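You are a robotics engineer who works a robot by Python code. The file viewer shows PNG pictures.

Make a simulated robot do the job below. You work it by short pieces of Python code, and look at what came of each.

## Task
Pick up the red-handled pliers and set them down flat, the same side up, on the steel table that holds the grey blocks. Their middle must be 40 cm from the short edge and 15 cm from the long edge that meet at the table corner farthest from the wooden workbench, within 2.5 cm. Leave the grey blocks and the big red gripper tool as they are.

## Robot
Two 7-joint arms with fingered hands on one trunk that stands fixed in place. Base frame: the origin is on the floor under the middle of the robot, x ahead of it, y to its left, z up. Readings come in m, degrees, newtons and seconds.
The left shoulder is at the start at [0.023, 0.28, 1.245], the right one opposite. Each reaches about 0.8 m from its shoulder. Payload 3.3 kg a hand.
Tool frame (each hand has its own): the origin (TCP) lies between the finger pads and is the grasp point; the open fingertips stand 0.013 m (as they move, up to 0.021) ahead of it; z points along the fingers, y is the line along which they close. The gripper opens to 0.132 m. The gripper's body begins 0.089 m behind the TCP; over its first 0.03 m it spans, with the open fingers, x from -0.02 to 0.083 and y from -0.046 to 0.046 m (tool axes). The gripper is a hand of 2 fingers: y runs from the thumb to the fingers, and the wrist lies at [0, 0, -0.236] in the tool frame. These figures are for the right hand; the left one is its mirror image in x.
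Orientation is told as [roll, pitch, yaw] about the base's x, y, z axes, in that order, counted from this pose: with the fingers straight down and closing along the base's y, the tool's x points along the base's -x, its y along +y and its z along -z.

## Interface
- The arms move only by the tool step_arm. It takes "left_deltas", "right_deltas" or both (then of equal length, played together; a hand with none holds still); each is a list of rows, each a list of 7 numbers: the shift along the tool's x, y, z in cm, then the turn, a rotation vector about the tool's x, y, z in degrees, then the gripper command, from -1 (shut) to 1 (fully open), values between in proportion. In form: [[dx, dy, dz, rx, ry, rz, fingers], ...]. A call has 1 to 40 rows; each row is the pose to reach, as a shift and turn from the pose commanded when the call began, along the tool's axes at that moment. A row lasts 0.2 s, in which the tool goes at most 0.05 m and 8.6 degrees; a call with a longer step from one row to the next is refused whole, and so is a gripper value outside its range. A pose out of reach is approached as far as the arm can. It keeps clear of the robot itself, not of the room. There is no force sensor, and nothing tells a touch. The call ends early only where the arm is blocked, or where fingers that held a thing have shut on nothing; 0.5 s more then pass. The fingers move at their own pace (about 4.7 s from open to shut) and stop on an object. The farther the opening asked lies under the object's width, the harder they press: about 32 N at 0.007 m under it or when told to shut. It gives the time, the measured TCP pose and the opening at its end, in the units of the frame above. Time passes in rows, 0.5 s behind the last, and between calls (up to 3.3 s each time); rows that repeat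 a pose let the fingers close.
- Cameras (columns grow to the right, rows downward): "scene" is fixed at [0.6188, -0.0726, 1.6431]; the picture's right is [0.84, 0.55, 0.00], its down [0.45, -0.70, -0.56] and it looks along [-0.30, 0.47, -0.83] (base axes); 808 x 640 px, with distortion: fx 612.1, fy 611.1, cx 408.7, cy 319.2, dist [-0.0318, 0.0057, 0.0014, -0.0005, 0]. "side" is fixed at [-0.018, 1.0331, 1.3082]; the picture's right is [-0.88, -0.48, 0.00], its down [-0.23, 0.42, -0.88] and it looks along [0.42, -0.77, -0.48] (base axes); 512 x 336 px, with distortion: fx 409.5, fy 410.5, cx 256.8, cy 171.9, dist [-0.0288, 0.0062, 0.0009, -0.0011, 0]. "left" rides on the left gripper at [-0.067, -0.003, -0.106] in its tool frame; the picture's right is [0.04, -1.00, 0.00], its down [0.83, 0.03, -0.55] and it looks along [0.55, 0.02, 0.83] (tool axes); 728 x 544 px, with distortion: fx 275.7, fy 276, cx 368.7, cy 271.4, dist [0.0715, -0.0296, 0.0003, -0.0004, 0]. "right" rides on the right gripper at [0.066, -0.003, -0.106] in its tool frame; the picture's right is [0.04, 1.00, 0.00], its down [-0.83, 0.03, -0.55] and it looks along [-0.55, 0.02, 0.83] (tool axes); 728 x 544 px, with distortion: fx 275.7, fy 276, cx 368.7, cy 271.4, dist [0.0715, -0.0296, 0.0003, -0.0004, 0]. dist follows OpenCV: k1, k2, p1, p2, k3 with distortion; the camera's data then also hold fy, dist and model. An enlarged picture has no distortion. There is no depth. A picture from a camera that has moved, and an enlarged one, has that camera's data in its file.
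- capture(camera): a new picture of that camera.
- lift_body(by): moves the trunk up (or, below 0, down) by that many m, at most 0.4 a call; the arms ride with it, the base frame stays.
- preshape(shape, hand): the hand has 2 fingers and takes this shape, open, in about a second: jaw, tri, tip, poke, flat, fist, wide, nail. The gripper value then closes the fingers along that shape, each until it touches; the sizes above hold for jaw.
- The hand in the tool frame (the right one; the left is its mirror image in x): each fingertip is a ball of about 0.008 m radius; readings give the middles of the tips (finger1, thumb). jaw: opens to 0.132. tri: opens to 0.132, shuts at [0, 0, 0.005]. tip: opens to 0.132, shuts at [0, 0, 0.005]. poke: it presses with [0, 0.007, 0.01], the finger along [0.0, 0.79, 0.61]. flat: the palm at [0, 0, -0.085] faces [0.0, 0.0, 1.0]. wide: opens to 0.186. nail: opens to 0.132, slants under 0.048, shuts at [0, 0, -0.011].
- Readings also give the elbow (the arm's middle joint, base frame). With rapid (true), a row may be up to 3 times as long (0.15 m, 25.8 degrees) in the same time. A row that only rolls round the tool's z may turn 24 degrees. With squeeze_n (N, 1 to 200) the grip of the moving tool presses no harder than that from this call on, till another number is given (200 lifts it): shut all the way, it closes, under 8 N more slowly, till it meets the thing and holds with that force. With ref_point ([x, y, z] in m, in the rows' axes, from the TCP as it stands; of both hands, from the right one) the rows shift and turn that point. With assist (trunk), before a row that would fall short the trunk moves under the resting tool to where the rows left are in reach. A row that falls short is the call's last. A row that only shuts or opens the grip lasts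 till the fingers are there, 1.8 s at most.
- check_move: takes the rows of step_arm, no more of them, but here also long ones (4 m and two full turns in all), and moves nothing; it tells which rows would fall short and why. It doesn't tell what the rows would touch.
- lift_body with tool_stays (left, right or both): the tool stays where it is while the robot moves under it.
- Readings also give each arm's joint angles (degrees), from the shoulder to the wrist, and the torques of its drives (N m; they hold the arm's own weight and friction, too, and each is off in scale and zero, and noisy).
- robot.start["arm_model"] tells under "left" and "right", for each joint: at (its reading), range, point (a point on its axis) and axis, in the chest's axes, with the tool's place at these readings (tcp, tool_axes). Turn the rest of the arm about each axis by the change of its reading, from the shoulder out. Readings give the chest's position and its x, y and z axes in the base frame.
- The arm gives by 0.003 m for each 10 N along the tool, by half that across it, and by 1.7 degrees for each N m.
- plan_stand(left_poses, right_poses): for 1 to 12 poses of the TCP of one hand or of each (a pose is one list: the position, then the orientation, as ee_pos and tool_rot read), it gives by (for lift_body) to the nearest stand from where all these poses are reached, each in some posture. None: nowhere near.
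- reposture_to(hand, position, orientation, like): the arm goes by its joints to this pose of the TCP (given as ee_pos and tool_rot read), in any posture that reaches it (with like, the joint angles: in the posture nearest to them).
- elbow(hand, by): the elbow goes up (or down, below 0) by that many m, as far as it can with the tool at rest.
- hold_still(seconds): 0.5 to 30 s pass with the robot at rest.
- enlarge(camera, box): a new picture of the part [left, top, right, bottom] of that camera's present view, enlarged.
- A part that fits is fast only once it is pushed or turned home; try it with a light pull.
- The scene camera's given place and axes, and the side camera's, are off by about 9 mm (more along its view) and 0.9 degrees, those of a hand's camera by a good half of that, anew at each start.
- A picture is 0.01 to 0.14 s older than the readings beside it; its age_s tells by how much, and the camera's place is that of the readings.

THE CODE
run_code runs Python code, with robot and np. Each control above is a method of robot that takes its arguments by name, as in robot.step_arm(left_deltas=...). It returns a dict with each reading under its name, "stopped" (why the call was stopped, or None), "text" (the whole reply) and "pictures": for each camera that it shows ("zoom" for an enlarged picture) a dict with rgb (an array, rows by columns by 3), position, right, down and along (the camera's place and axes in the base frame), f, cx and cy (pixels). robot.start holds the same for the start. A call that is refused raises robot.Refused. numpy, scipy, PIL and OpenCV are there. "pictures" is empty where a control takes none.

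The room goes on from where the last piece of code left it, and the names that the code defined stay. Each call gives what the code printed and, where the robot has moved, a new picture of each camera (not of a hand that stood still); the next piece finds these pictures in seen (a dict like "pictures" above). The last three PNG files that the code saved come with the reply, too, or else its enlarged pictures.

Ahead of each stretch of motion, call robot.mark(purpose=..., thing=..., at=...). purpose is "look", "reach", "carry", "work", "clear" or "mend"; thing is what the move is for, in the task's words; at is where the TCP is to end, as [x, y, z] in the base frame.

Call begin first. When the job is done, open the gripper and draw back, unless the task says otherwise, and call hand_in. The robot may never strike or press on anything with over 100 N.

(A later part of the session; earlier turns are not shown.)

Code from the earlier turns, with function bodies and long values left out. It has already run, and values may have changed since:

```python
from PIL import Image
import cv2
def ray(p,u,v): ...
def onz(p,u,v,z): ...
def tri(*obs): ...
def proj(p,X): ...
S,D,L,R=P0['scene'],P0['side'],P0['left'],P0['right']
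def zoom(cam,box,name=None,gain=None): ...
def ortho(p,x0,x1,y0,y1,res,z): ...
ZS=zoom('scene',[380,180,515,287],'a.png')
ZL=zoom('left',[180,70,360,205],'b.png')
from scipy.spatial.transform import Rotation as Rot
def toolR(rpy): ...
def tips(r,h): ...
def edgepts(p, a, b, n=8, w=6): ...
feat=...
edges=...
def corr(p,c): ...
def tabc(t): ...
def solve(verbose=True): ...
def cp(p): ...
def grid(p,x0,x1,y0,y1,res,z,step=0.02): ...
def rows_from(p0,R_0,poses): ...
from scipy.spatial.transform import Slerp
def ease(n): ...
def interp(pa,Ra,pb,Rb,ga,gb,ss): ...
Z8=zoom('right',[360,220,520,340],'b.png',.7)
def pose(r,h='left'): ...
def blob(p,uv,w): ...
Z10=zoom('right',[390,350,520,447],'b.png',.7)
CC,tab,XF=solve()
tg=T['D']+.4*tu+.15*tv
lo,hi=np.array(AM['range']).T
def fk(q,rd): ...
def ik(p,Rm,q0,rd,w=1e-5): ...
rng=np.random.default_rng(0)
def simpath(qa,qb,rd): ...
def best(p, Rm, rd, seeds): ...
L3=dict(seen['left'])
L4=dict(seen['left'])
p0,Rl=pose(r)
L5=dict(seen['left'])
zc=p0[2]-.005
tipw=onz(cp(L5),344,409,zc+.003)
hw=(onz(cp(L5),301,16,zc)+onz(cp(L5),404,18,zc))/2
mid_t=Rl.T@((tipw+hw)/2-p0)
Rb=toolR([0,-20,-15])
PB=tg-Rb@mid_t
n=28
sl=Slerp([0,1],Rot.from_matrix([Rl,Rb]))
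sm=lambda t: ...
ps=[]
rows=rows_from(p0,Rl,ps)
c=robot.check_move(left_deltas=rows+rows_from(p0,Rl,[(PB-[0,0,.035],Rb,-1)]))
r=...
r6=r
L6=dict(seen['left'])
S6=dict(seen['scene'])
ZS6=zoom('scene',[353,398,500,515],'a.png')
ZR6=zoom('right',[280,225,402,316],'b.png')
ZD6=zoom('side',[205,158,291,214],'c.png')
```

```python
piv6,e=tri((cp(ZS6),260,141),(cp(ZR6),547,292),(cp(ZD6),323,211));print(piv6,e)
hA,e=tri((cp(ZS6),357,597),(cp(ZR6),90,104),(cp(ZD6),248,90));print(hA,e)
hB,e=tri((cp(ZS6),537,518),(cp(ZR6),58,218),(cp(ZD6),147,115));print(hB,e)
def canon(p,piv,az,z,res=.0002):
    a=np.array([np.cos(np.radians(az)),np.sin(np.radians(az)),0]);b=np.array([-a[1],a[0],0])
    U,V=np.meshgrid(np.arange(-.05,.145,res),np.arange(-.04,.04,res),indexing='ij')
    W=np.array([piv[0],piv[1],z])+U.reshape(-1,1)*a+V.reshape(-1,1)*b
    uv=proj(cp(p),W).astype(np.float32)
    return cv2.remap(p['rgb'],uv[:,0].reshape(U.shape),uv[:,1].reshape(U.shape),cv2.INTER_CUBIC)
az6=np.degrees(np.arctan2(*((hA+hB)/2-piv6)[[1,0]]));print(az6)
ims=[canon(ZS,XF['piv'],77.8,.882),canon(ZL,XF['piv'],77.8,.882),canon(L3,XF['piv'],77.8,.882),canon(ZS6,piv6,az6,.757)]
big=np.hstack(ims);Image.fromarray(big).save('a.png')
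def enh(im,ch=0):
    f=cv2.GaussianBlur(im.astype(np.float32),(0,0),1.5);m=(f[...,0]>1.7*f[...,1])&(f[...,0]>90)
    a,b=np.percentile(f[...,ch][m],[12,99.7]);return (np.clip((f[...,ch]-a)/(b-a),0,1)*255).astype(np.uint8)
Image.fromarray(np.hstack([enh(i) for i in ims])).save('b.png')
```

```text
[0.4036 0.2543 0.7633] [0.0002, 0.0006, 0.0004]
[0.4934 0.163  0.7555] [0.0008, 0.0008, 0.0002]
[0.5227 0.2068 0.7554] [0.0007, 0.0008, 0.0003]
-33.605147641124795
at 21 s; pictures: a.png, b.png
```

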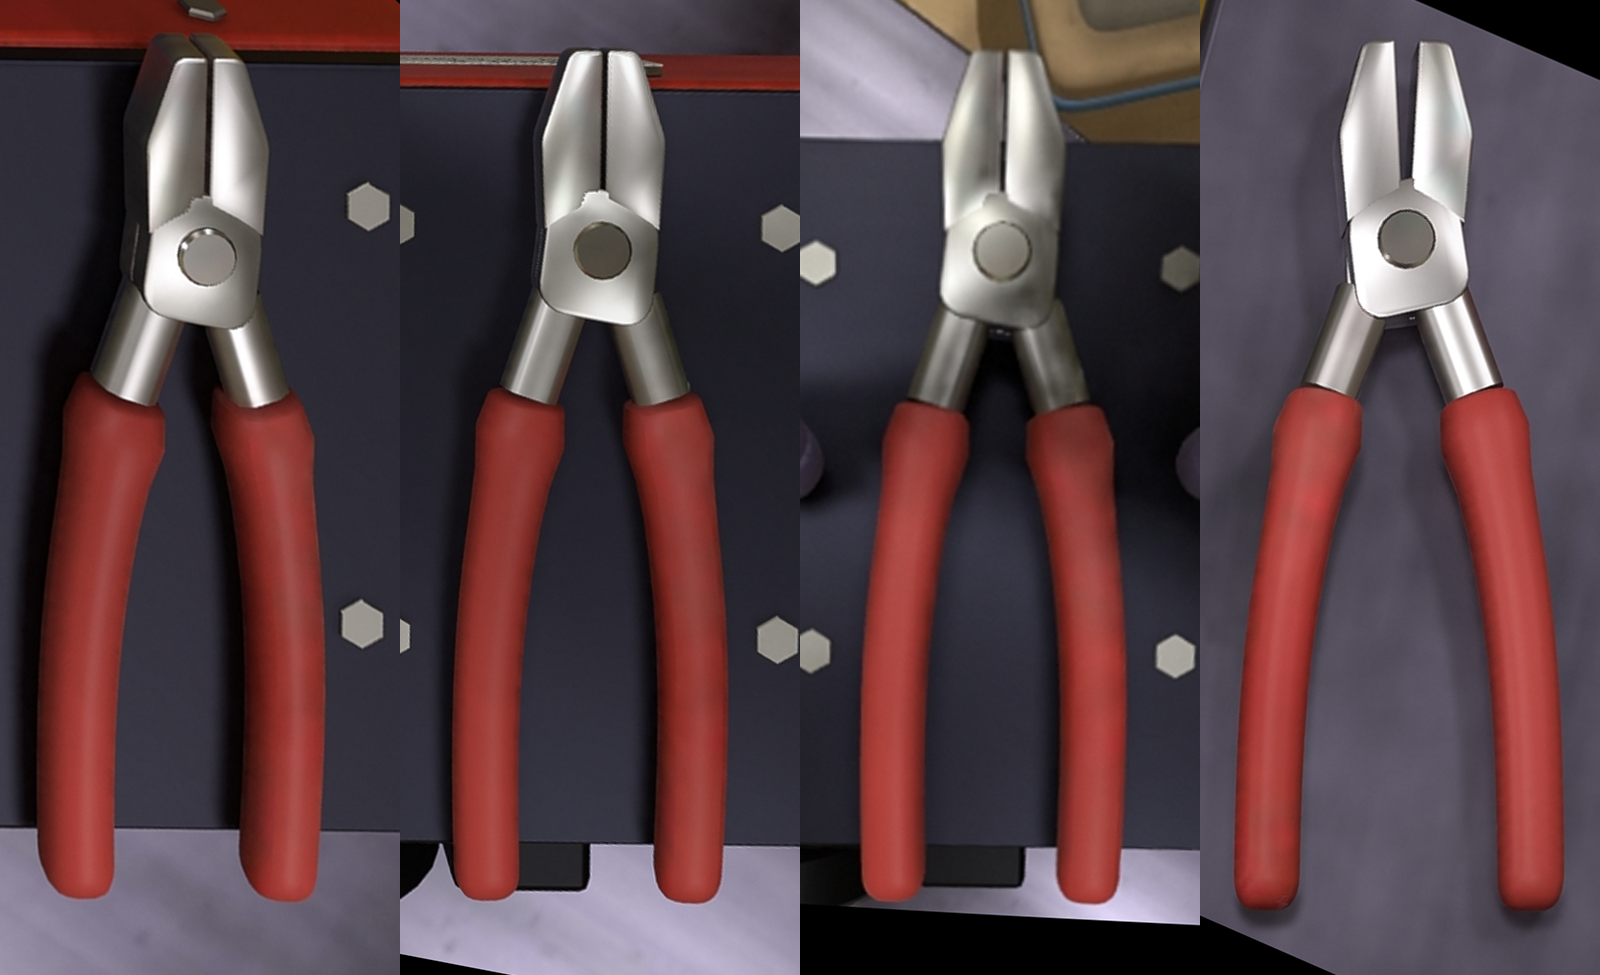

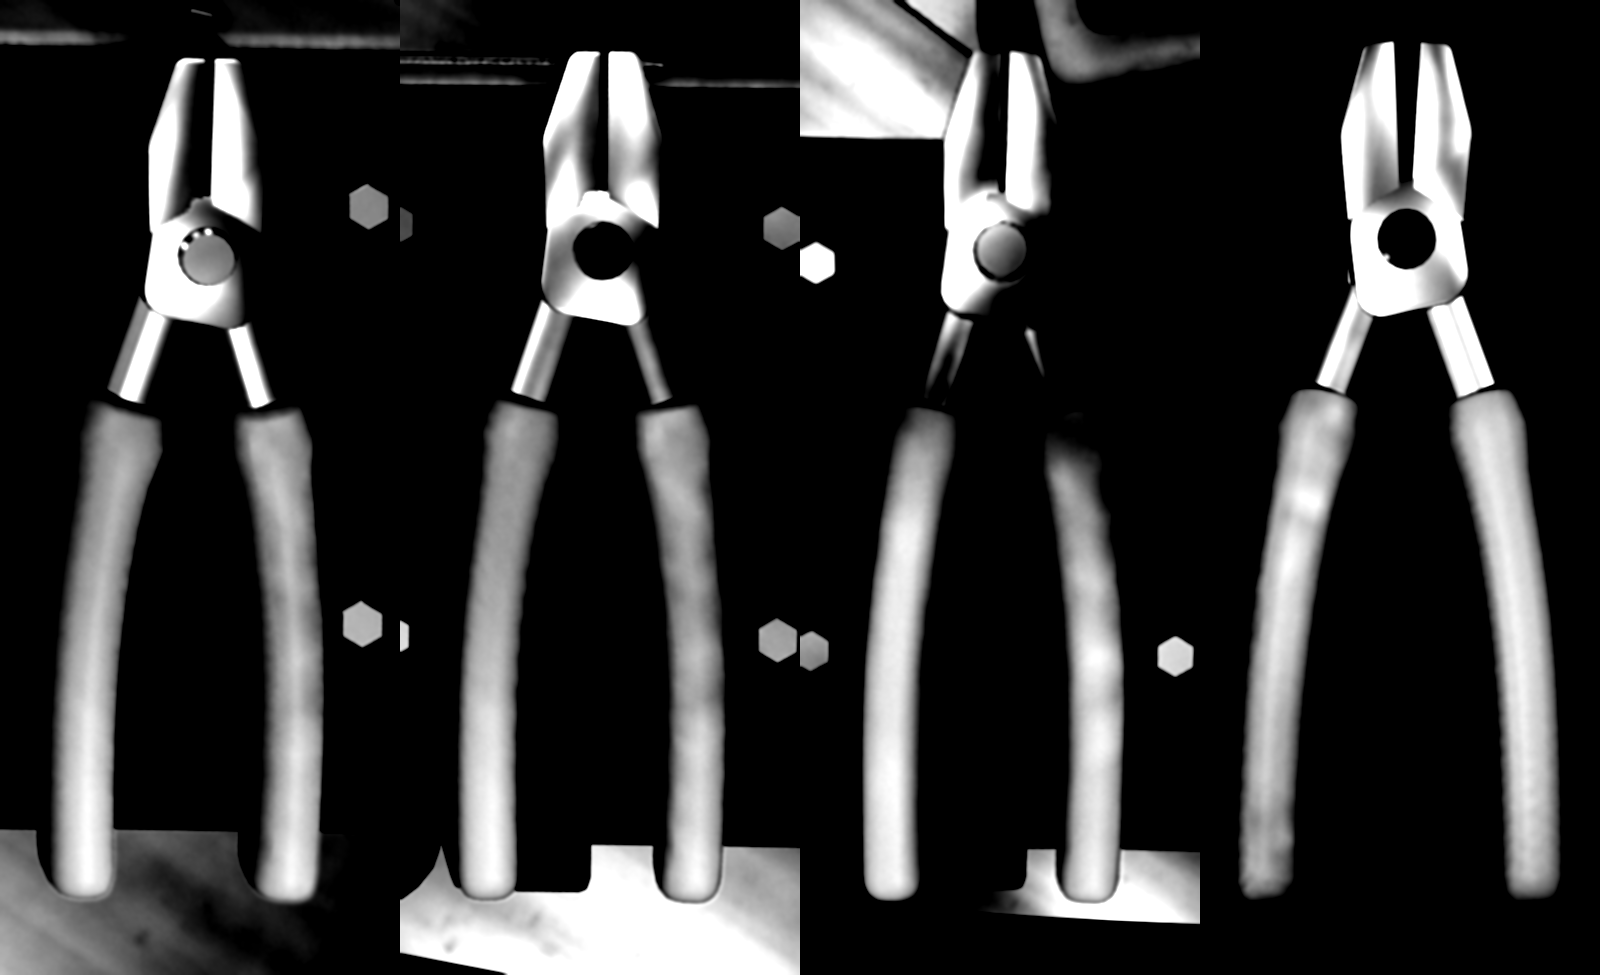

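```python
# add the new views to the fit
feat['piv6']=[(ZS6,260,141),(ZR6,547,292),(ZD6,323,211)]
for n,uv in dict(b7=(213,133),b6=(444,137),b5=(618,139.5),b3=(170,180),b1=(527,185)).items(): feat[n].append((Z10,*uv))
for n in ['b1','b2','b3','b4','b6','b7']:
    uv=proj(cp(L3),XF[n])[0];b=blob(L3,uv,16)
    if np.linalg.norm(b-uv)<8: feat[n].append((L3,*b))
edges['DA']+=edgepts(L6,(640,102),(520,258),6)+edgepts(L6,(430,376),(350,485),4)
CC,tab,XF=solve();T,tu,tv=tabc(tab);tg=T['D']+.4*tu+.15*tv;print(tg)
print('box foot',tri((cp(ZR6),552,494),(cp(S),467,362),(cp(Z8),69,93),(cp(R),619,209)))
boxtop=np.array([onz(cp(S),u,v,.87) for u,v in [(349,222),(473,325),(539,268),(433,191),(400,186)]]);print(boxtop)
def boxdist(p):
    d=-cv2.pointPolygonTest((boxtop[:,:2]*1000).astype(np.float32),(float(p[0]*1000),float(p[1]*1000)),True)/1000
    return float(np.hypot(max(d,0),max(p[2]-.87,0)))
ax=np.array([np.cos(np.radians(az6)),np.sin(np.radians(az6)),0])
ball=XF['piv6']-.007*ax;ball[2]=.757
q6=np.array(r6['left_joint angles']);p0,Rl=pose(r6)
for pit in (-40,-45,-50,-55,-60):
    Rm=toolR([0,pit,az6]);p=ball-.005*Rm[:,2];m,q=best(p,Rm,r6,[q6]);pts=fk(q,r6)[2]
    print(pit,round(m),q.round(),'elbow',pts[3].round(2),'j5',pts[4].round(2),'wrist',pts[5].round(3),[round(boxdist(x),3) for x in (pts[3],pts[4],pts[5],pts[6])])
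    print('   ',robot.check_move(left_deltas=rows_from(p0,Rl,interp(p0,Rl,p+[0,0,.03],Rm,-.3,-.3,ease(12))+[(p,Rm,-.3)]))['text'].split('\n')[0])
```

```text
k2 right (469, 232) 2.5
tip left (119, 300) 2.9
cost 33.04928476851195
scene [-0.003 -0.006  0.006] [-0.6526  0.8841 -0.0128]
side [-0.0039  0.0024 -0.0078] [ 0.0238 -0.0105  0.0577]
left [ 0.0033  0.0057 -0.0014] [-0.4163 -0.3406  0.0774]
right [-0.0052  0.0019  0.0035] [ 0.0627  0.6401 -0.3123]
table [ 0.6367 -0.0857  0.7465  2.291   1.3627  0.6559] 131.2632119280979 sd [0.0014 0.0014 0.0015 0.0017 0.0045 0.002 ]
b1 [0.2178 0.5774 0.8715]
b2 [0.276  0.564  0.8715]
b3 [0.3539 0.5461 0.8714]
b4 [0.4318 0.5281 0.8714]
b5 [0.1985 0.4947 0.8715]
b6 [0.2569 0.4812 0.8714]
b7 [0.3348 0.4631 0.8714]
b8 [0.413  0.4452 0.8715]
piv [0.2967 0.4748 0.8846]
k1 [0.5221 0.112  0.8566]
k2 [0.5922 0.1735 0.8564]
k3 [0.6048 0.1842 0.8567]
k4 [0.6748 0.2468 0.8566]
k5 [0.7141 0.203  0.8567]
k6 [0.7634 0.1475 0.8567]
piv6 [0.4037 0.2545 0.7637]
sd [0.0004 0.0004 0.0006]
[0.4857 0.3139 0.7465]
box foot (array([0.434 , 0.4141, 0.7505]), [0.0006, 0.0011, 0.0016, 0.0026])
[[0.1572 0.4754 0.87  ]
 [0.4337 0.409  0.87  ]
 [0.4693 0.5622 0.87  ]
 [0.2376 0.6154 0.87  ]
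 [0.1826 0.5939 0.87  ]]
-40 5 [ -48.  133.    7.  134.    7.  -28. -167.] elbow [0.21 0.49 1.16] j5 [0.26 0.39 0.99] wrist [0.269 0.344 0.942] [0.293, 0.138, 0.124, 0.117]
    every row is in reach
-45 -7 [ -52.  147.  -10.  134.   36.  -29. -172.] elbow [0.25 0.44 1.18] j5 [0.25 0.4  0.98] wrist [0.262 0.35  0.932] [0.306, 0.121, 0.115, 0.113]
    left hand would fall short: row 13 (row 13: joint 7 at its end (1 is at the shoulder); short by 0.024 m and 0.0 degrees; another posture of the arm reaches the last pose; with assist the robot looks for a place from which the rows are in reach)
-50 -27 [ -53.  147.  -10.  132.   40.  -28. -172.] elbow [0.26 0.44 1.17] j5 [0.25 0.41 0.97] wrist [0.268 0.354 0.928] [0.301, 0.114, 0.109, 0.109]
    left hand would fall short: row 11, 12, 13 (row 11: joint 1, 7 at its end (1 is at the shoulder); short by 0.009 m and 2.0 degrees; another posture of the arm reaches the last pose; with assist the robot looks for a place from which the rows are in reach)
-55 -45 [ -55.  147.  -11.  129.   45.  -25. -172.] elbow [0.26 0.44 1.16] j5 [0.25 0.41 0.97] wrist [0.274 0.362 0.922] [0.294, 0.103, 0.098, 0.1]
    left hand would fall short: row 10, 11, 12, 13 (row 10: joint 1, 7 at its end (1 is at the shoulder); short by 0.013 m and 4.0 degrees; another posture of the arm reaches the last pose; with assist the robot looks for a place from which the rows are in reach)
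-60 -62 [ -58.  147.  -14.  125.   53.  -21. -172.] elbow [0.26 0.44 1.15] j5 [0.26 0.43 0.95] wrist [0.282 0.378 0.91 ] [0.28, 0.083, 0.077, 0.084]
    left hand would fall short: row 9, 10, 11, 12, 13 (row 9: joint 7 at its end (1 is at the shoulder); short by 0.011 m and 3.0 degrees; another posture of the arm reaches the last pose; with assist the robot looks for a place from which the rows are in reach)
at 21 s; pictures: scene, side
```

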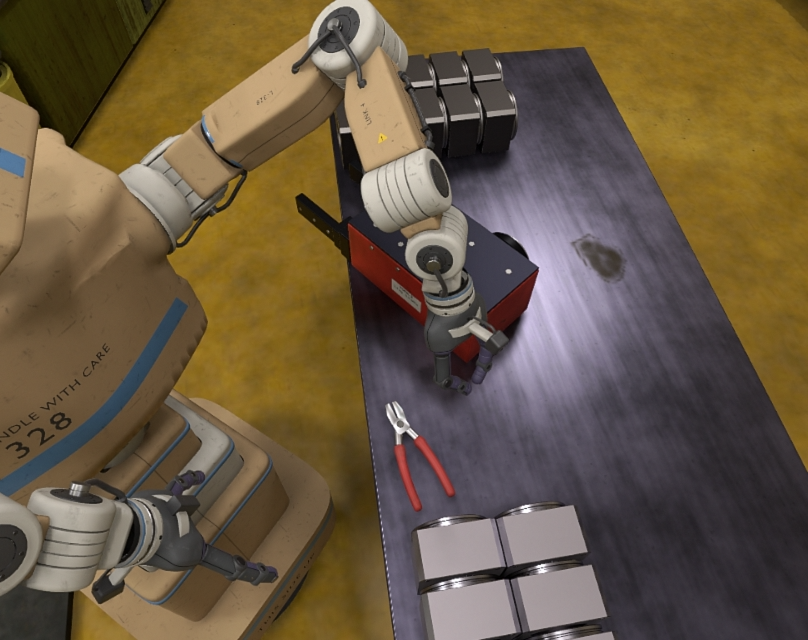

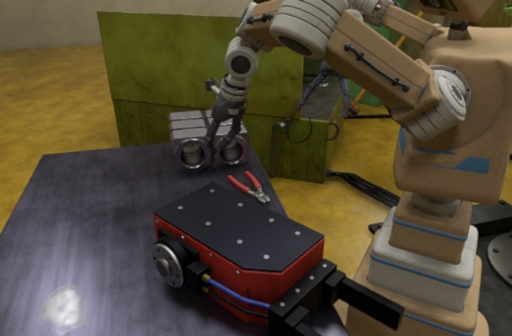

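```python
def enum(p,Rm,rd,n=40):
    sol=[]
    for k in range(n):
        q,e=ik(np.array(p),Rm,rng.uniform(lo,hi),rd)
        if e<1e-3: sol.append(np.r_[q.round(),fk(q,rd)[2][3].round(2)])
    sol=sorted(sol,key=lambda s_:-s_[9]);kept=[]
    for s_ in sol:
        if all(np.abs(s_-k).max()>20 for k in kept): kept.append(s_);print('   ',s_.tolist())
for pit in (-50,-58):
    Rm=toolR([0,pit,az6]);print('grasp',pit);enum(ball-.005*Rm[:,2],Rm,r6,60)
print('top');enum([.405,.335,.90],toolR([0,10,-15]),r6)
print('end');enum([.535,.30,.765],toolR([0,-35,-15]),r6)
```

```text
grasp -50
    [-66.0, 108.0, 26.0, 134.0, 6.0, -28.0, 170.0, 0.14, 0.55, 1.07]
    [66.0, 80.0, -95.0, 134.0, -12.0, -28.0, 168.0, 0.1, 0.56, 1.03]
    [44.0, 80.0, -70.0, 134.0, -17.0, -28.0, 168.0, 0.09, 0.56, 1.01]
    [7.0, 70.0, -22.0, 134.0, -33.0, -28.0, 167.0, 0.07, 0.55, 0.96]
    [1.0, 43.0, 9.0, 134.0, -70.0, -30.0, 164.0, 0.05, 0.48, 0.85]
grasp -58
    [87.0, 79.0, -133.0, 133.0, 17.0, -23.0, 154.0, 0.11, 0.56, 1.03]
    [40.0, 81.0, -80.0, 133.0, 7.0, -23.0, 153.0, 0.08, 0.56, 1.01]
    [9.0, 78.0, -44.0, 133.0, -1.0, -23.0, 152.0, 0.06, 0.56, 0.99]
    [-14.0, 60.0, -4.0, 132.0, -27.0, -23.0, 150.0, 0.02, 0.53, 0.91]
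    [-2.0, 18.0, 30.0, 131.0, -84.0, -27.0, 145.0, 0.03, 0.38, 0.79]
top
    [143.0, -12.0, 147.0, 93.0, 43.0, 55.0, -91.0, 0.25, 0.23, 1.26]
    [136.0, -17.0, 132.0, 90.0, 65.0, 50.0, -81.0, 0.26, 0.21, 1.24]
    [140.0, 24.0, -144.0, 88.0, -71.0, 47.0, -147.0, 0.25, 0.38, 1.24]
end
    [120.0, -14.0, 143.0, 103.0, 45.0, -20.0, -99.0, 0.31, 0.22, 1.17]
    [-55.0, 147.0, 22.0, 105.0, -13.0, -13.0, -132.0, 0.27, 0.43, 1.17]
    [121.0, 40.0, -147.0, 104.0, -22.0, -14.0, -137.0, 0.26, 0.45, 1.15]
    [-65.0, 134.0, 46.0, 104.0, -31.0, -16.0, -142.0, 0.25, 0.47, 1.12]
    [68.0, 51.0, -60.0, 100.0, -67.0, -30.0, -163.0, 0.23, 0.49, 0.98]
    [51.0, 39.0, -27.0, 96.0, -84.0, -42.0, -172.0, 0.22, 0.45, 0.92]
    [40.0, -18.0, 43.0, 102.0, -50.0, -101.0, 84.0, 0.22, 0.21, 0.85]
    [39.0, 8.0, -14.0, 96.0, 84.0, -107.0, 8.0, 0.22, 0.31, 0.84]
    [35.0, 2.0, -4.0, 100.0, 63.0, -102.0, 19.0, 0.21, 0.29, 0.83]
    [34.0, -13.0, 26.0, 105.0, -12.0, -98.0, 62.0, 0.2, 0.22, 0.83]
    [32.0, -6.0, 11.0, 104.0, 24.0, -99.0, 42.0, 0.19, 0.25, 0.82]
at 21 s; pictures: none, as the robot has not moved
```

```python
Rm=toolR([0,-40,az6]);ball=XF['piv6']-.008*ax;ball[2]=.7587
PH=ball-.005*Rm[:,2];print(PH)
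p0,Rl=pose(r6);g=2*.04/.132-1;pe=PH+[0,0,.018]
n=11;sl=Slerp([0,1],Rot.from_matrix([Rl,Rm]));ps=[]
for i in range(1,n+1):
    s_=sm(i/9);p=p0+(pe-p0)*s_;p[2]=p0[2]+(pe[2]-p0[2])*sm(i/n);ps.append((p,sl(s_).as_matrix(),g))
Rt=toolR([0,-40,-15]);Rt2=toolR([0,-10,-15])
rest=[(PH,Rm,g),([.405,.30,.80],toolR([0,-40,-25]),g),([.405,.335,.90],Rt,g),([.405,.335,.90],Rt2,g),([.45,.323,.885],toolR([0,-15,-15]),g),([.5,.31,.85],toolR([0,-25,-15]),g),([.535,.30,.76],toolR([0,-35,-15]),g)]
c=robot.check_move(left_deltas=rows_from(p0,Rl,ps+rest));print(c['text'])
if 'every row is in reach' in c['text']:
    robot.mark(purpose='mend',thing='red-handled pliers',at=pe.tolist())
    r=robot.step_arm(left_deltas=rows_from(p0,Rl,ps));print(r['text'])
    Za=zoom('right',[335,240,425,307],'a.png',.7);Za['cam']='right'
    Zb=zoom('left',[250,170,480,342],'b.png',.7);Zb['cam']='left'
    Zc=zoom('side',[215,160,301,216],'c.png',.7);Zc['cam']='side'
```

```text
[0.3944 0.2607 0.7625]
every row is in reach
left fingertips at the last pose, as now bent (base frame): [[0.543, 0.314, 0.756], [0.537, 0.294, 0.756]]
t: 24.0
left_ee_pos: [0.3955, 0.2608, 0.7802]
left_tool_rot: [0.0, -39.7, -33.8]
left_width: 0.0386
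left_shape: jaw
left_fingertips: [[0.0003, 0.028, 0.0051], [0.0002, -0.0279, 0.0043]]
left_joint angles: [-52.6, 115.2, 33.1, 137.2, -23.6, -26.1, -162.8]
left_joint torques: [9.13, 3.61, 3.98, -0.09, 0.61, -0.09, -0.01]
left_elbow: [0.1621, 0.5349, 1.1165]
right_ee_pos: [0.3464, -0.0144, 0.9208]
right_tool_rot: [0.1, -25.3, 75.0]
right_width: 0.1315
right_shape: jaw
right_fingertips: [[-0.0004, 0.0736, 0.0042], [-0.0003, -0.0741, 0.0045]]
right_joint angles: [112.2, 17.4, -76.8, 115.0, -75.9, 11.6, 29.8]
right_joint torques: [11.67, 1.47, 4.21, -2.11, 0.44, -0.11, -0.06]
right_elbow: [0.3088, -0.3433, 1.1563]
left joints allow a turn about the tool's z of: [0.0, -330.0]
trunk travel left (down, up): [-0.346, 0.415]
chest position: [0.0203, 0.0014, 1.0629]
chest axes: [[0.9965, -0.0001, -0.0831], [0.0, 1.0, -0.0013], [0.0831, 0.0013, 0.9965]]
at 24 s; pictures: scene, left, side, a.png, b.png, c.png
```

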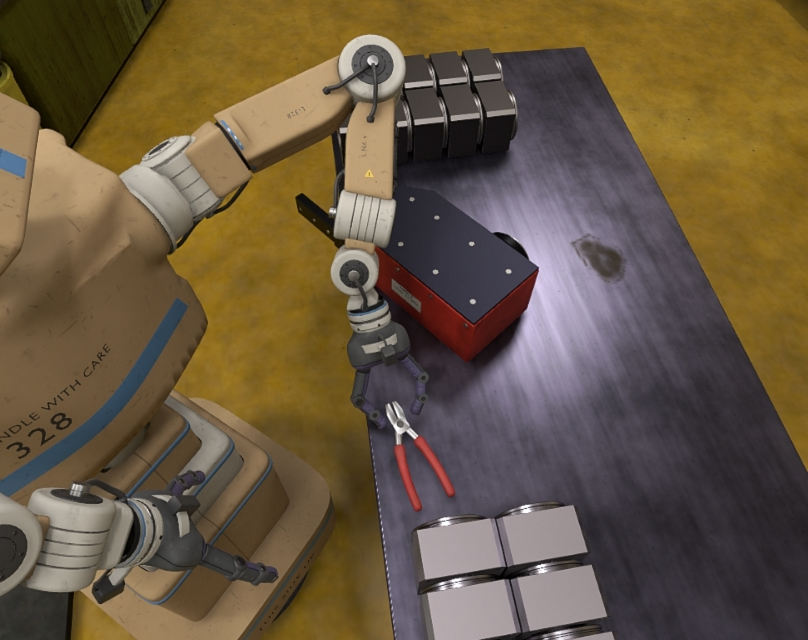

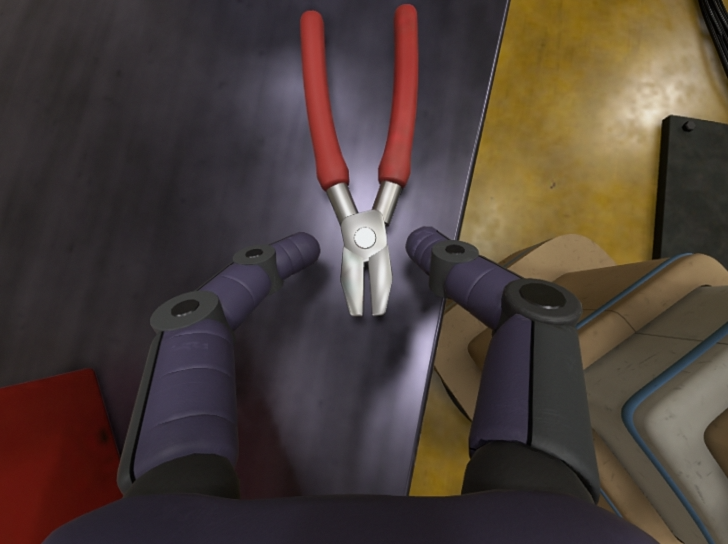

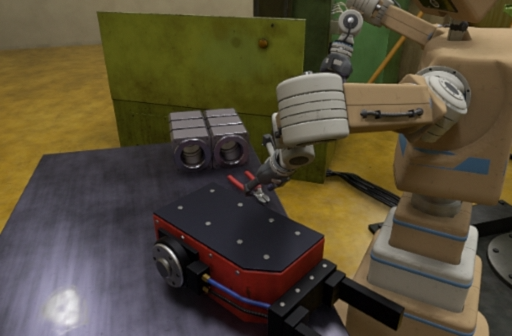

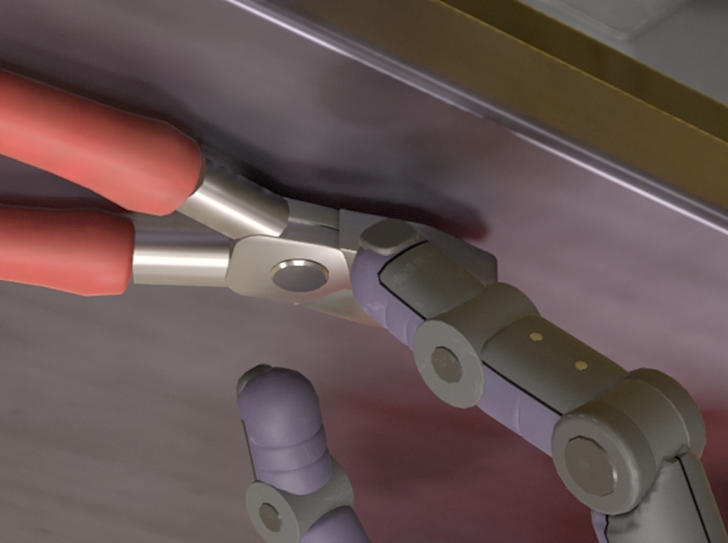

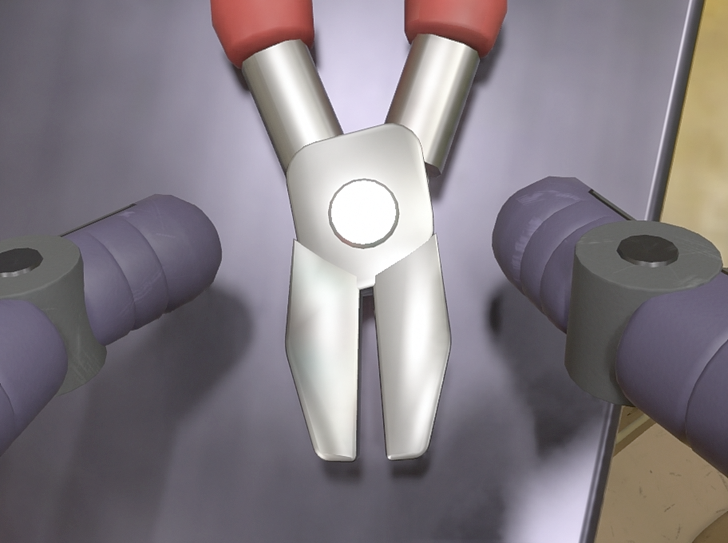

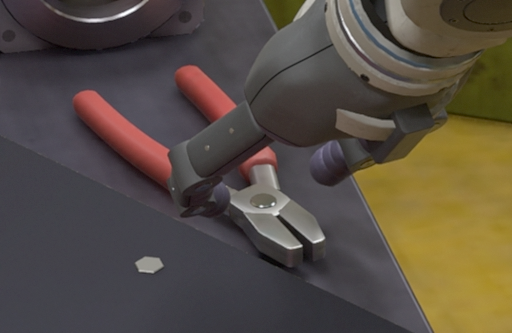

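```python
r7=r;Zb7=Zb
Zs=zoom('scene',[345,365,480,472],'a.png',.7);Zs['cam']='scene'
pv=tri((cp(Za),300,276),(cp(Zb),364,212),(cp(Zc),263,199));print('pivot',pv)
f_=tri((cp(Za),280,407),(cp(Zb),165,250));t_=tri((cp(Za),393,272),(cp(Zb),548,233),(cp(Zc),329,166));print(f_,t_)
print(tips(r7,'left'))
print('rel',(f_[0]+t_[0])/2-pv[0],((f_[0]+t_[0])/2-pv[0])@ax)
print(proj(cp(Zs),np.array(tips(r7,'left')+[pv[0]])))
```

```text
pivot (array([0.4042, 0.2552, 0.7639]), [0.0011, 0.0014, 0.0006])
(array([0.4144, 0.2842, 0.7767]), [0.0011, 0.0011]) (array([0.3828, 0.2362, 0.7763]), [0.0011, 0.0018, 0.0009])
[array([0.4136, 0.2824, 0.7761]), array([0.3821, 0.2362, 0.7768])]
rel [-0.0056  0.005   0.0126] -0.007458477294699691
[[420.5466 267.1425]
 [219.3651 344.0389]
 [332.8261 350.0641]]
at 24 s; pictures: a.png
```

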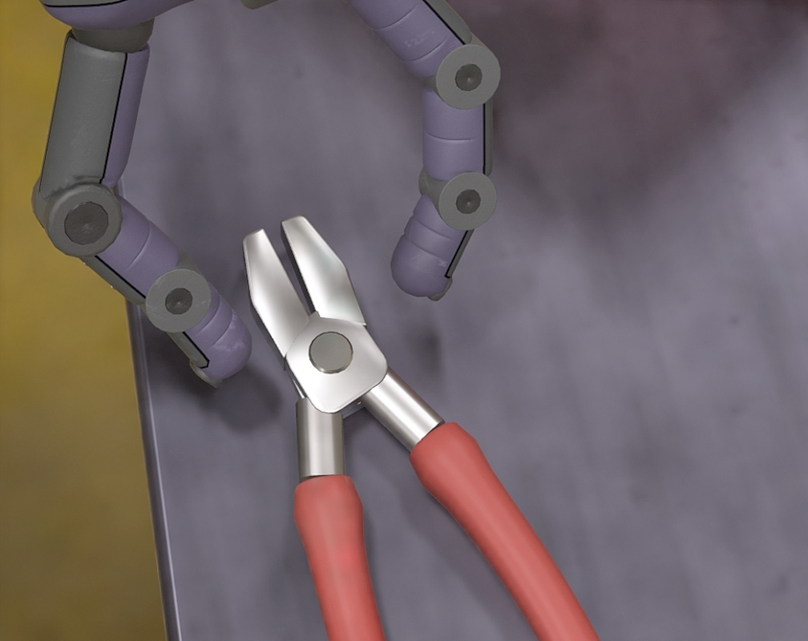

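```python
p0,Rl=pose(r);d=-.002*ax+[0,0,-.018]
robot.mark(purpose='mend',thing='red-handled pliers',at=(p0+d).tolist())
g=2*.034/.132-1
r=robot.step_arm(left_deltas=rows_from(p0,Rl,[(p0+d*s_,Rl,g) for s_ in (.3,.65,.9,1)]),squeeze_n=12);print(r['text'])
Za=zoom('right',[335,240,425,307],'a.png',.7);Za['cam']='right'
Zb=zoom('left',[250,170,480,342],'b.png',.7);Zb['cam']='left'
Zc=zoom('side',[215,160,301,216],'c.png',.7);Zc['cam']='side'
```

```text
t: 25.3
left_ee_pos: [0.3945, 0.2632, 0.763]
left_tool_rot: [0.1, -40.0, -33.8]
left_width: 0.0329
left_shape: jaw
left_fingertips: [[-0.0001, 0.0242, 0.0054], [-0.0001, -0.0235, 0.0038]]
left_joint angles: [-52.5, 118.9, 24.0, 135.8, -12.9, -27.7, -167.2]
left_joint torques: [8.2, 3.76, 2.33, 0.04, 0.23, 0.28, 0.01]
left_elbow: [0.1764, 0.5294, 1.1248]
right_ee_pos: [0.3456, -0.0153, 0.9224]
right_tool_rot: [0.1, -25.3, 75.0]
right_width: 0.1315
right_shape: jaw
right_fingertips: [[-0.0004, 0.0736, 0.0042], [-0.0003, -0.0741, 0.0045]]
right_joint angles: [112.1, 17.4, -76.9, 115.0, -75.8, 11.5, 29.7]
right_joint torques: [11.19, 1.37, 4.24, -2.29, 0.49, -0.14, -0.11]
right_elbow: [0.3088, -0.3433, 1.1563]
left joints allow a turn about the tool's z of: [0.0, -340.0]
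trunk travel left (down, up): [-0.346, 0.415]
chest position: [0.0205, 0.0016, 1.0632]
chest axes: [[0.9966, 0.0, -0.0823], [-0.0001, 1.0, -0.0011], [0.0823, 0.0011, 0.9966]]
at 25 s; pictures: scene, left, side, a.png, b.png, c.png
```

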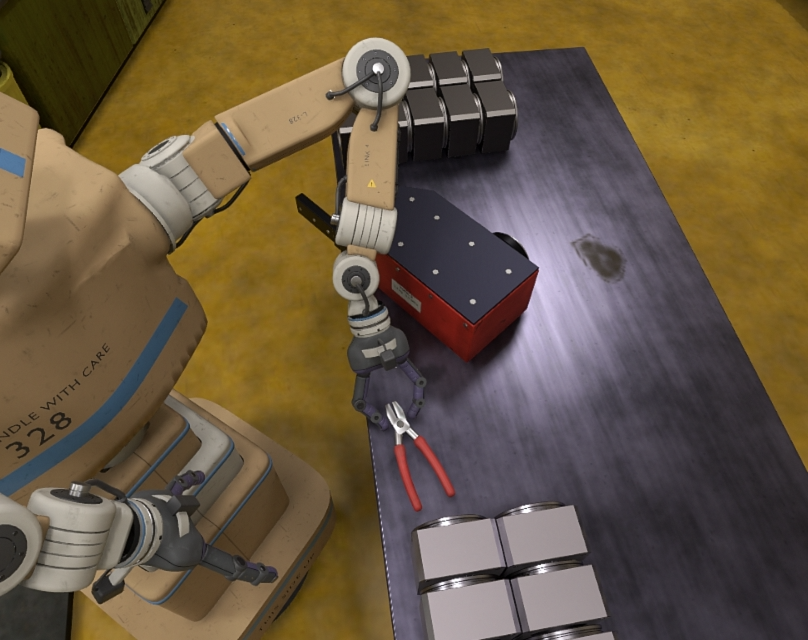

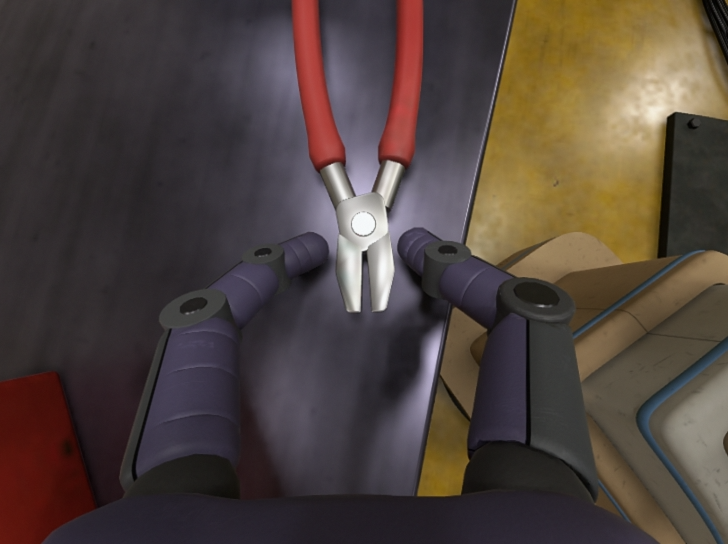

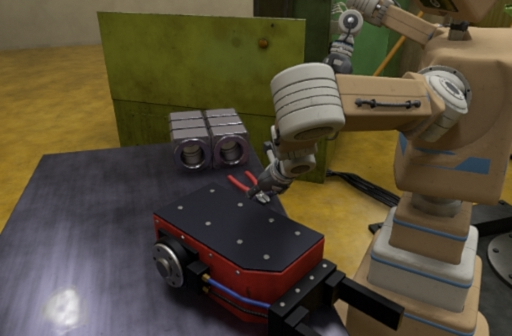

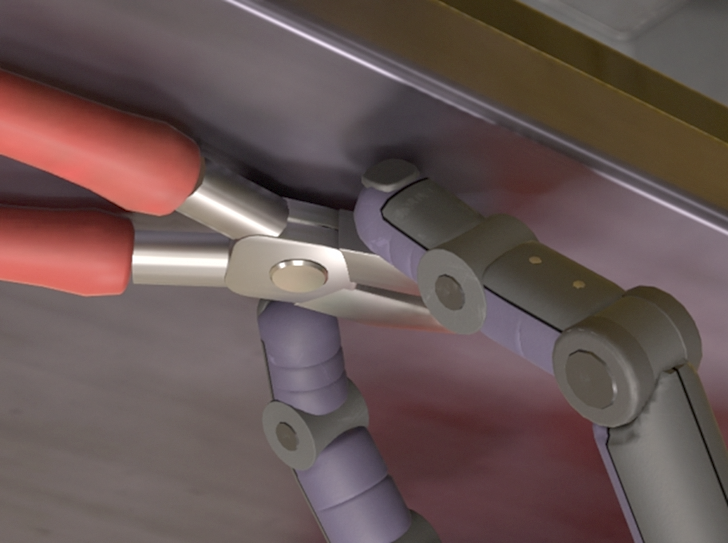

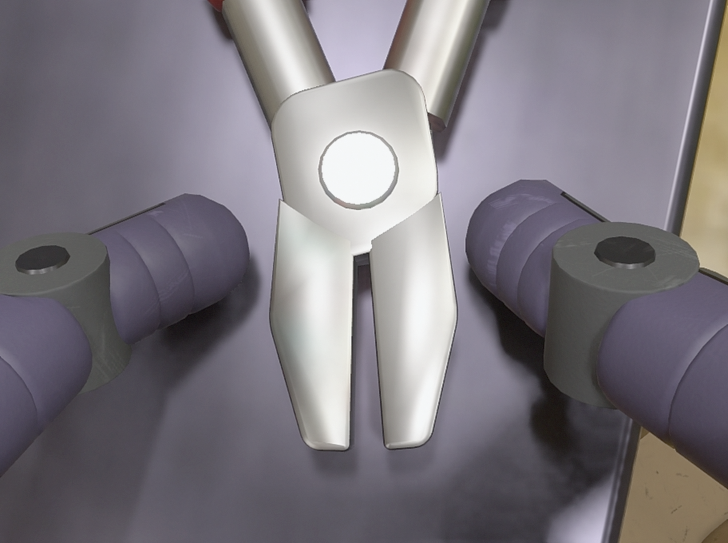

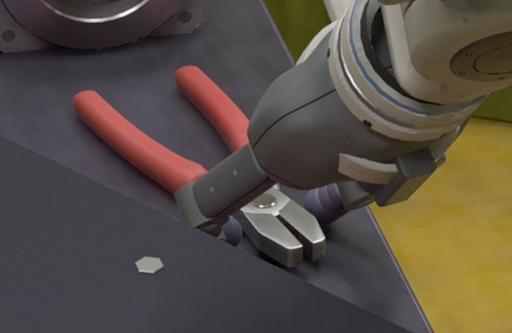

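```python
print(tri((cp(Za),299,340),(cp(Zb),192,249)),tri((cp(Za),397,209),(cp(Zb),522,236),(cp(Zc),323,205)),tri((cp(Za),299,276),(cp(Zb),358.5,169.5),(cp(Zc),263,199)))
robot.mark(purpose='mend',thing='red-handled pliers',at=list(r['left_ee_pos']))
r=robot.step_arm(left_deltas=[[0,0,0,0,0,0,-1]]*2,squeeze_n=12);print(r['text'])
Za=zoom('right',[335,240,425,307],'a.png',.7);Za['cam']='right'
Zb=zoom('left',[250,170,480,342],'b.png',.7);Zb['cam']='left'
Zc=zoom('side',[215,160,301,216],'c.png',.7);Zc['cam']='side'
```

```text
(array([0.409 , 0.2826, 0.762 ]), [0.0001, 0.0001]) (array([0.3821, 0.2415, 0.7594]), [0.0009, 0.001, 0.0009]) (array([0.4037, 0.2556, 0.7638]), [0.0008, 0.0008, 0.0008])
t: 26.6
left_ee_pos: [0.3939, 0.2627, 0.7636]
left_tool_rot: [-0.4, -40.0, -33.6]
left_width: 0.0204
left_shape: jaw
left_fingertips: [[-0.0005, 0.0156, 0.0045], [0.0009, -0.0194, 0.0047]]
left_joint angles: [-52.6, 118.6, 24.1, 135.7, -12.7, -27.3, -167.5]
left_joint torques: [7.91, 3.99, 2.22, -0.83, -0.1, -0.38, -0.07]
left_elbow: [0.1764, 0.5316, 1.1235]
right_ee_pos: [0.3456, -0.0153, 0.9225]
right_tool_rot: [0.1, -25.3, 75.0]
right_width: 0.1315
right_shape: jaw
right_fingertips: [[-0.0004, 0.0736, 0.0042], [-0.0003, -0.0741, 0.0045]]
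right_joint angles: [112.1, 17.3, -76.9, 114.9, -75.9, 11.5, 29.7]
right_joint torques: [11.46, 2.49, 4.05, -2.13, 0.48, -0.23, -0.04]
right_elbow: [0.3088, -0.3433, 1.1563]
left joints allow a turn about the tool's z of: [0.0, -340.0]
trunk travel left (down, up): [-0.346, 0.415]
chest position: [0.0205, 0.0014, 1.0631]
chest axes: [[0.9966, -0.0001, -0.0824], [0.0, 1.0, -0.0009], [0.0824, 0.0009, 0.9966]]
at 27 s; pictures: scene, left, side, a.png, b.png, c.png
```

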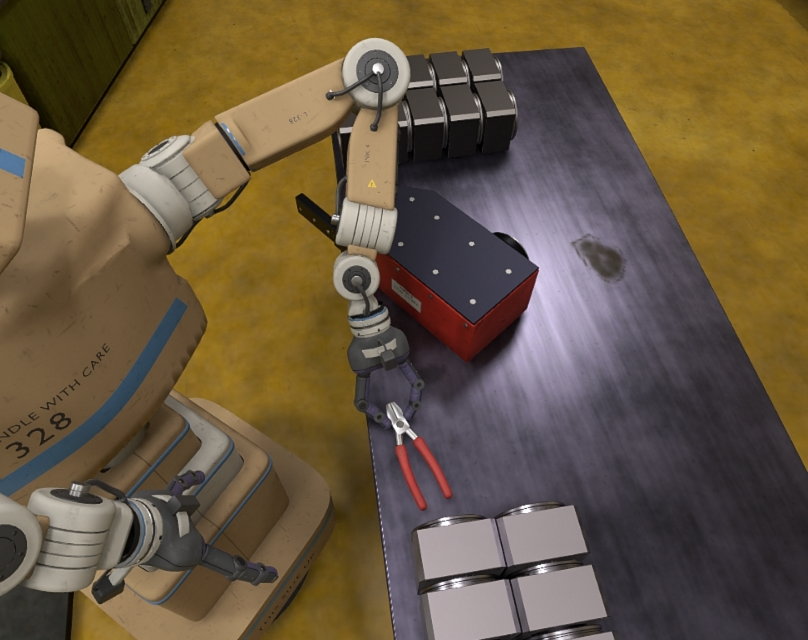

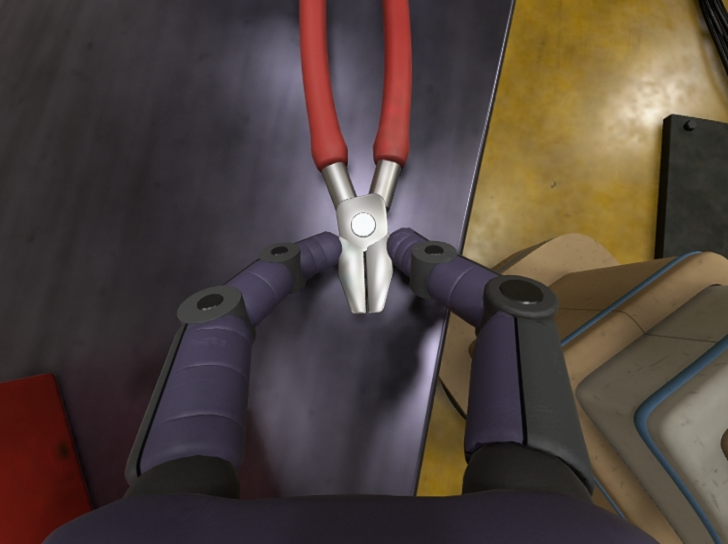

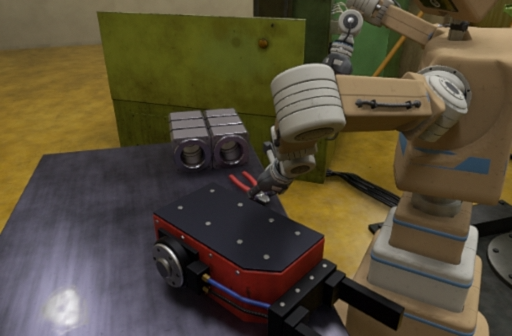

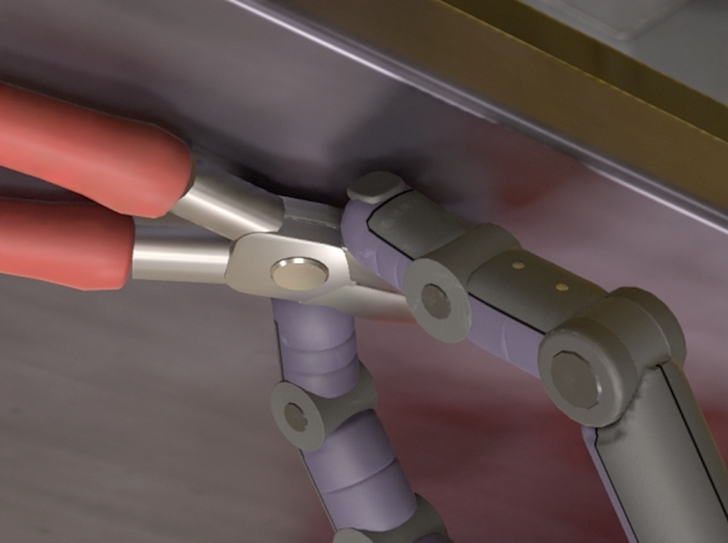

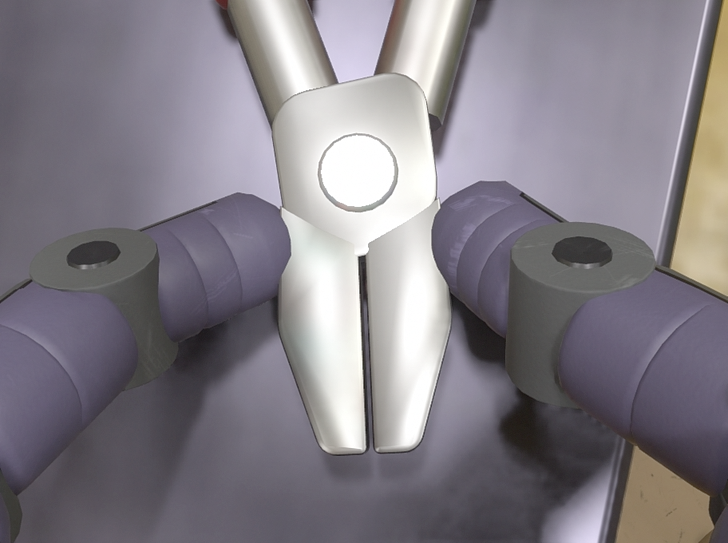

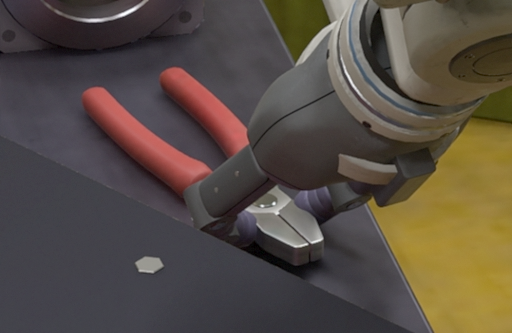

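```python
r8=r;Zb8=Zb;p0,Rl=pose(r);pe=np.array([.405,.305,p0[2]+.03]);Re=toolR([0,-40,-27])
robot.mark(purpose='mend',thing='red-handled pliers',at=pe.tolist())
n=8;sl=Slerp([0,1],Rot.from_matrix([Rl,Re]));ps=[]
for i in range(1,n+1):
    s_=sm((i-1)/(n-1));p=p0+(pe-p0)*s_;p[2]=p0[2]+.03*sm(i/n);ps.append((p,sl(s_).as_matrix(),-1))
r=robot.step_arm(left_deltas=rows_from(p0,Rl,ps));print(r['text'])
Za=zoom('right',[290,250,440,362],'a.png',.7);Za['cam']='right'
Zb=zoom('left',[250,170,480,342],'b.png',.7);Zb['cam']='left'
```

```text
t: 28.7
left_ee_pos: [0.4044, 0.3035, 0.7934]
left_tool_rot: [0.2, -39.9, -26.9]
left_width: 0.0199
left_shape: jaw
left_fingertips: [[-0.0001, 0.0165, 0.0044], [0.0001, -0.0181, 0.0041]]
left_joint angles: [-38.4, 112.8, 19.7, 136.6, -23.3, -24.3, -159.7]
left_joint torques: [10.05, 5.77, 4.32, -0.15, 0.77, -0.4, 0.13]
left_elbow: [0.1377, 0.5446, 1.1336]
right_ee_pos: [0.3458, -0.0153, 0.9225]
right_tool_rot: [0.1, -25.3, 75.0]
right_width: 0.1315
right_shape: jaw
right_fingertips: [[-0.0004, 0.0736, 0.0042], [-0.0003, -0.0741, 0.0045]]
right_joint angles: [112.1, 17.4, -76.8, 115.0, -75.9, 11.5, 29.7]
right_joint torques: [11.06, 1.99, 4.17, -2.25, 0.51, -0.23, -0.08]
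right_elbow: [0.3088, -0.3433, 1.1563]
left joints allow a turn about the tool's z of: [10.0, -330.0]
trunk travel left (down, up): [-0.346, 0.415]
chest position: [0.0209, 0.0019, 1.0631]
chest axes: [[0.9966, -0.0001, -0.0828], [-0.0001, 1.0, -0.0014], [0.0828, 0.0014, 0.9966]]
at 29 s; pictures: scene, left, side, a.png, b.png
```

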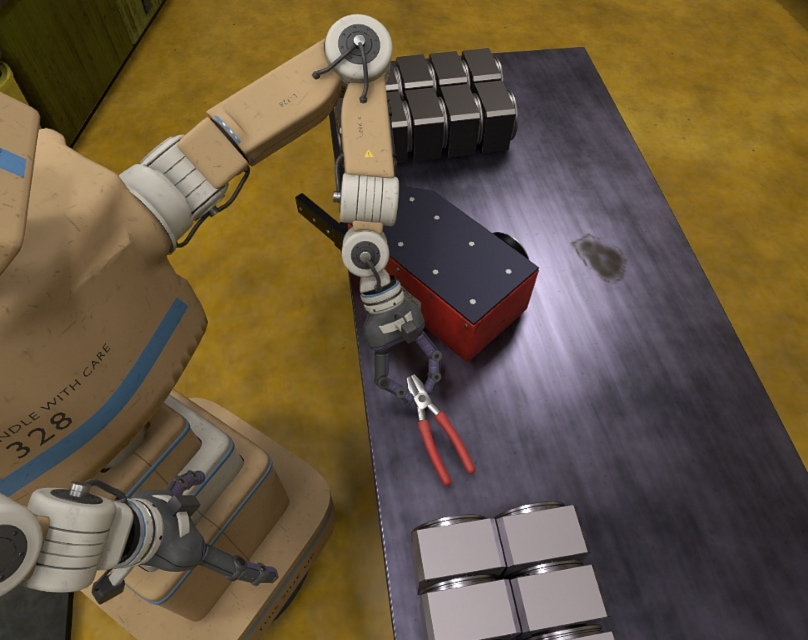

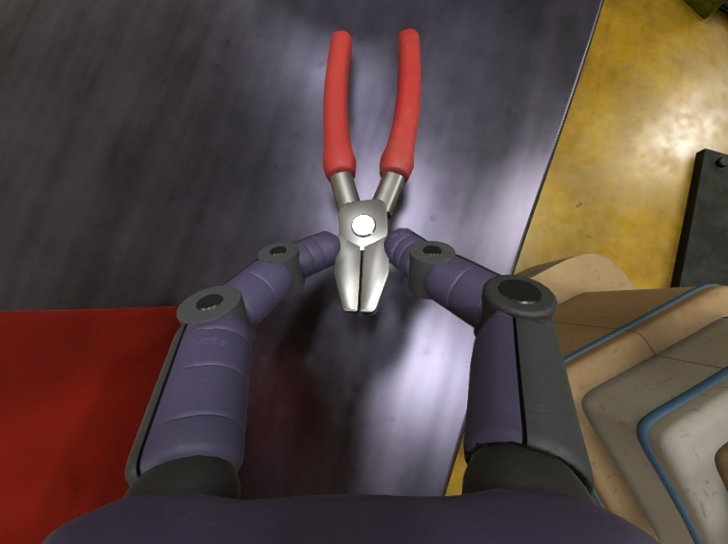

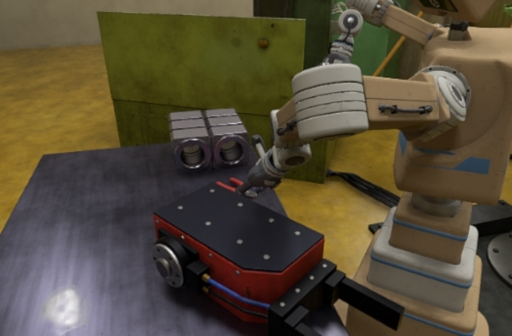

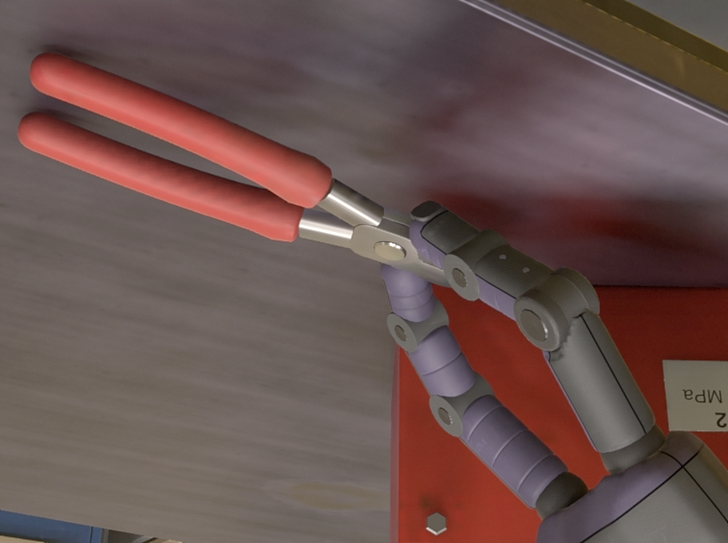

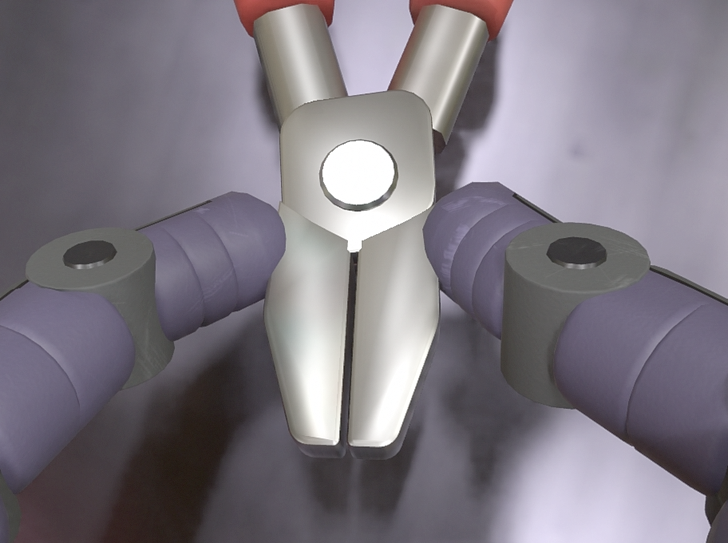

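```python
r9=r;p0,Rl=pose(r);pe=np.array([.405,.325,.858]);Re=toolR([0,-40,-18])
robot.mark(purpose='mend',thing='red-handled pliers',at=pe.tolist())
r=robot.step_arm(left_deltas=rows_from(p0,Rl,interp(p0,Rl,pe,Re,-1,-1,ease(8))));print(r['text'])
Za=zoom('right',[290,270,450,390],'a.png',.7);Za['cam']='right'
Zb=zoom('left',[250,170,480,342],'b.png',.7);Zb['cam']='left'
```

```text
t: 30.8
left_ee_pos: [0.4048, 0.3267, 0.8578]
left_tool_rot: [0.1, -40.2, -18.0]
left_width: 0.0199
left_shape: jaw
left_fingertips: [[-0.0001, 0.0165, 0.0044], [0.0001, -0.0181, 0.0041]]
left_joint angles: [-17.9, 114.3, 17.5, 141.8, -38.6, -19.5, -139.2]
left_joint torques: [9.37, 7.55, 4.49, -1.33, 0.74, -0.58, 0.01]
left_elbow: [0.1077, 0.5406, 1.1698]
right_ee_pos: [0.3458, -0.0152, 0.9225]
right_tool_rot: [0.1, -25.3, 75.0]
right_width: 0.1315
right_shape: jaw
right_fingertips: [[-0.0004, 0.0736, 0.0042], [-0.0003, -0.0741, 0.0045]]
right_joint angles: [112.1, 17.4, -76.9, 115.0, -75.9, 11.5, 29.7]
right_joint torques: [11.19, 1.87, 4.15, -2.12, 0.51, -0.21, -0.05]
right_elbow: [0.3088, -0.3433, 1.1563]
left joints allow a turn about the tool's z of: [30.0, -310.0]
trunk travel left (down, up): [-0.346, 0.415]
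chest position: [0.0209, 0.002, 1.0631]
chest axes: [[0.9966, -0.0001, -0.0827], [0.0, 1.0, -0.0014], [0.0827, 0.0014, 0.9966]]
at 31 s; pictures: scene, left, side, a.png, b.png
```

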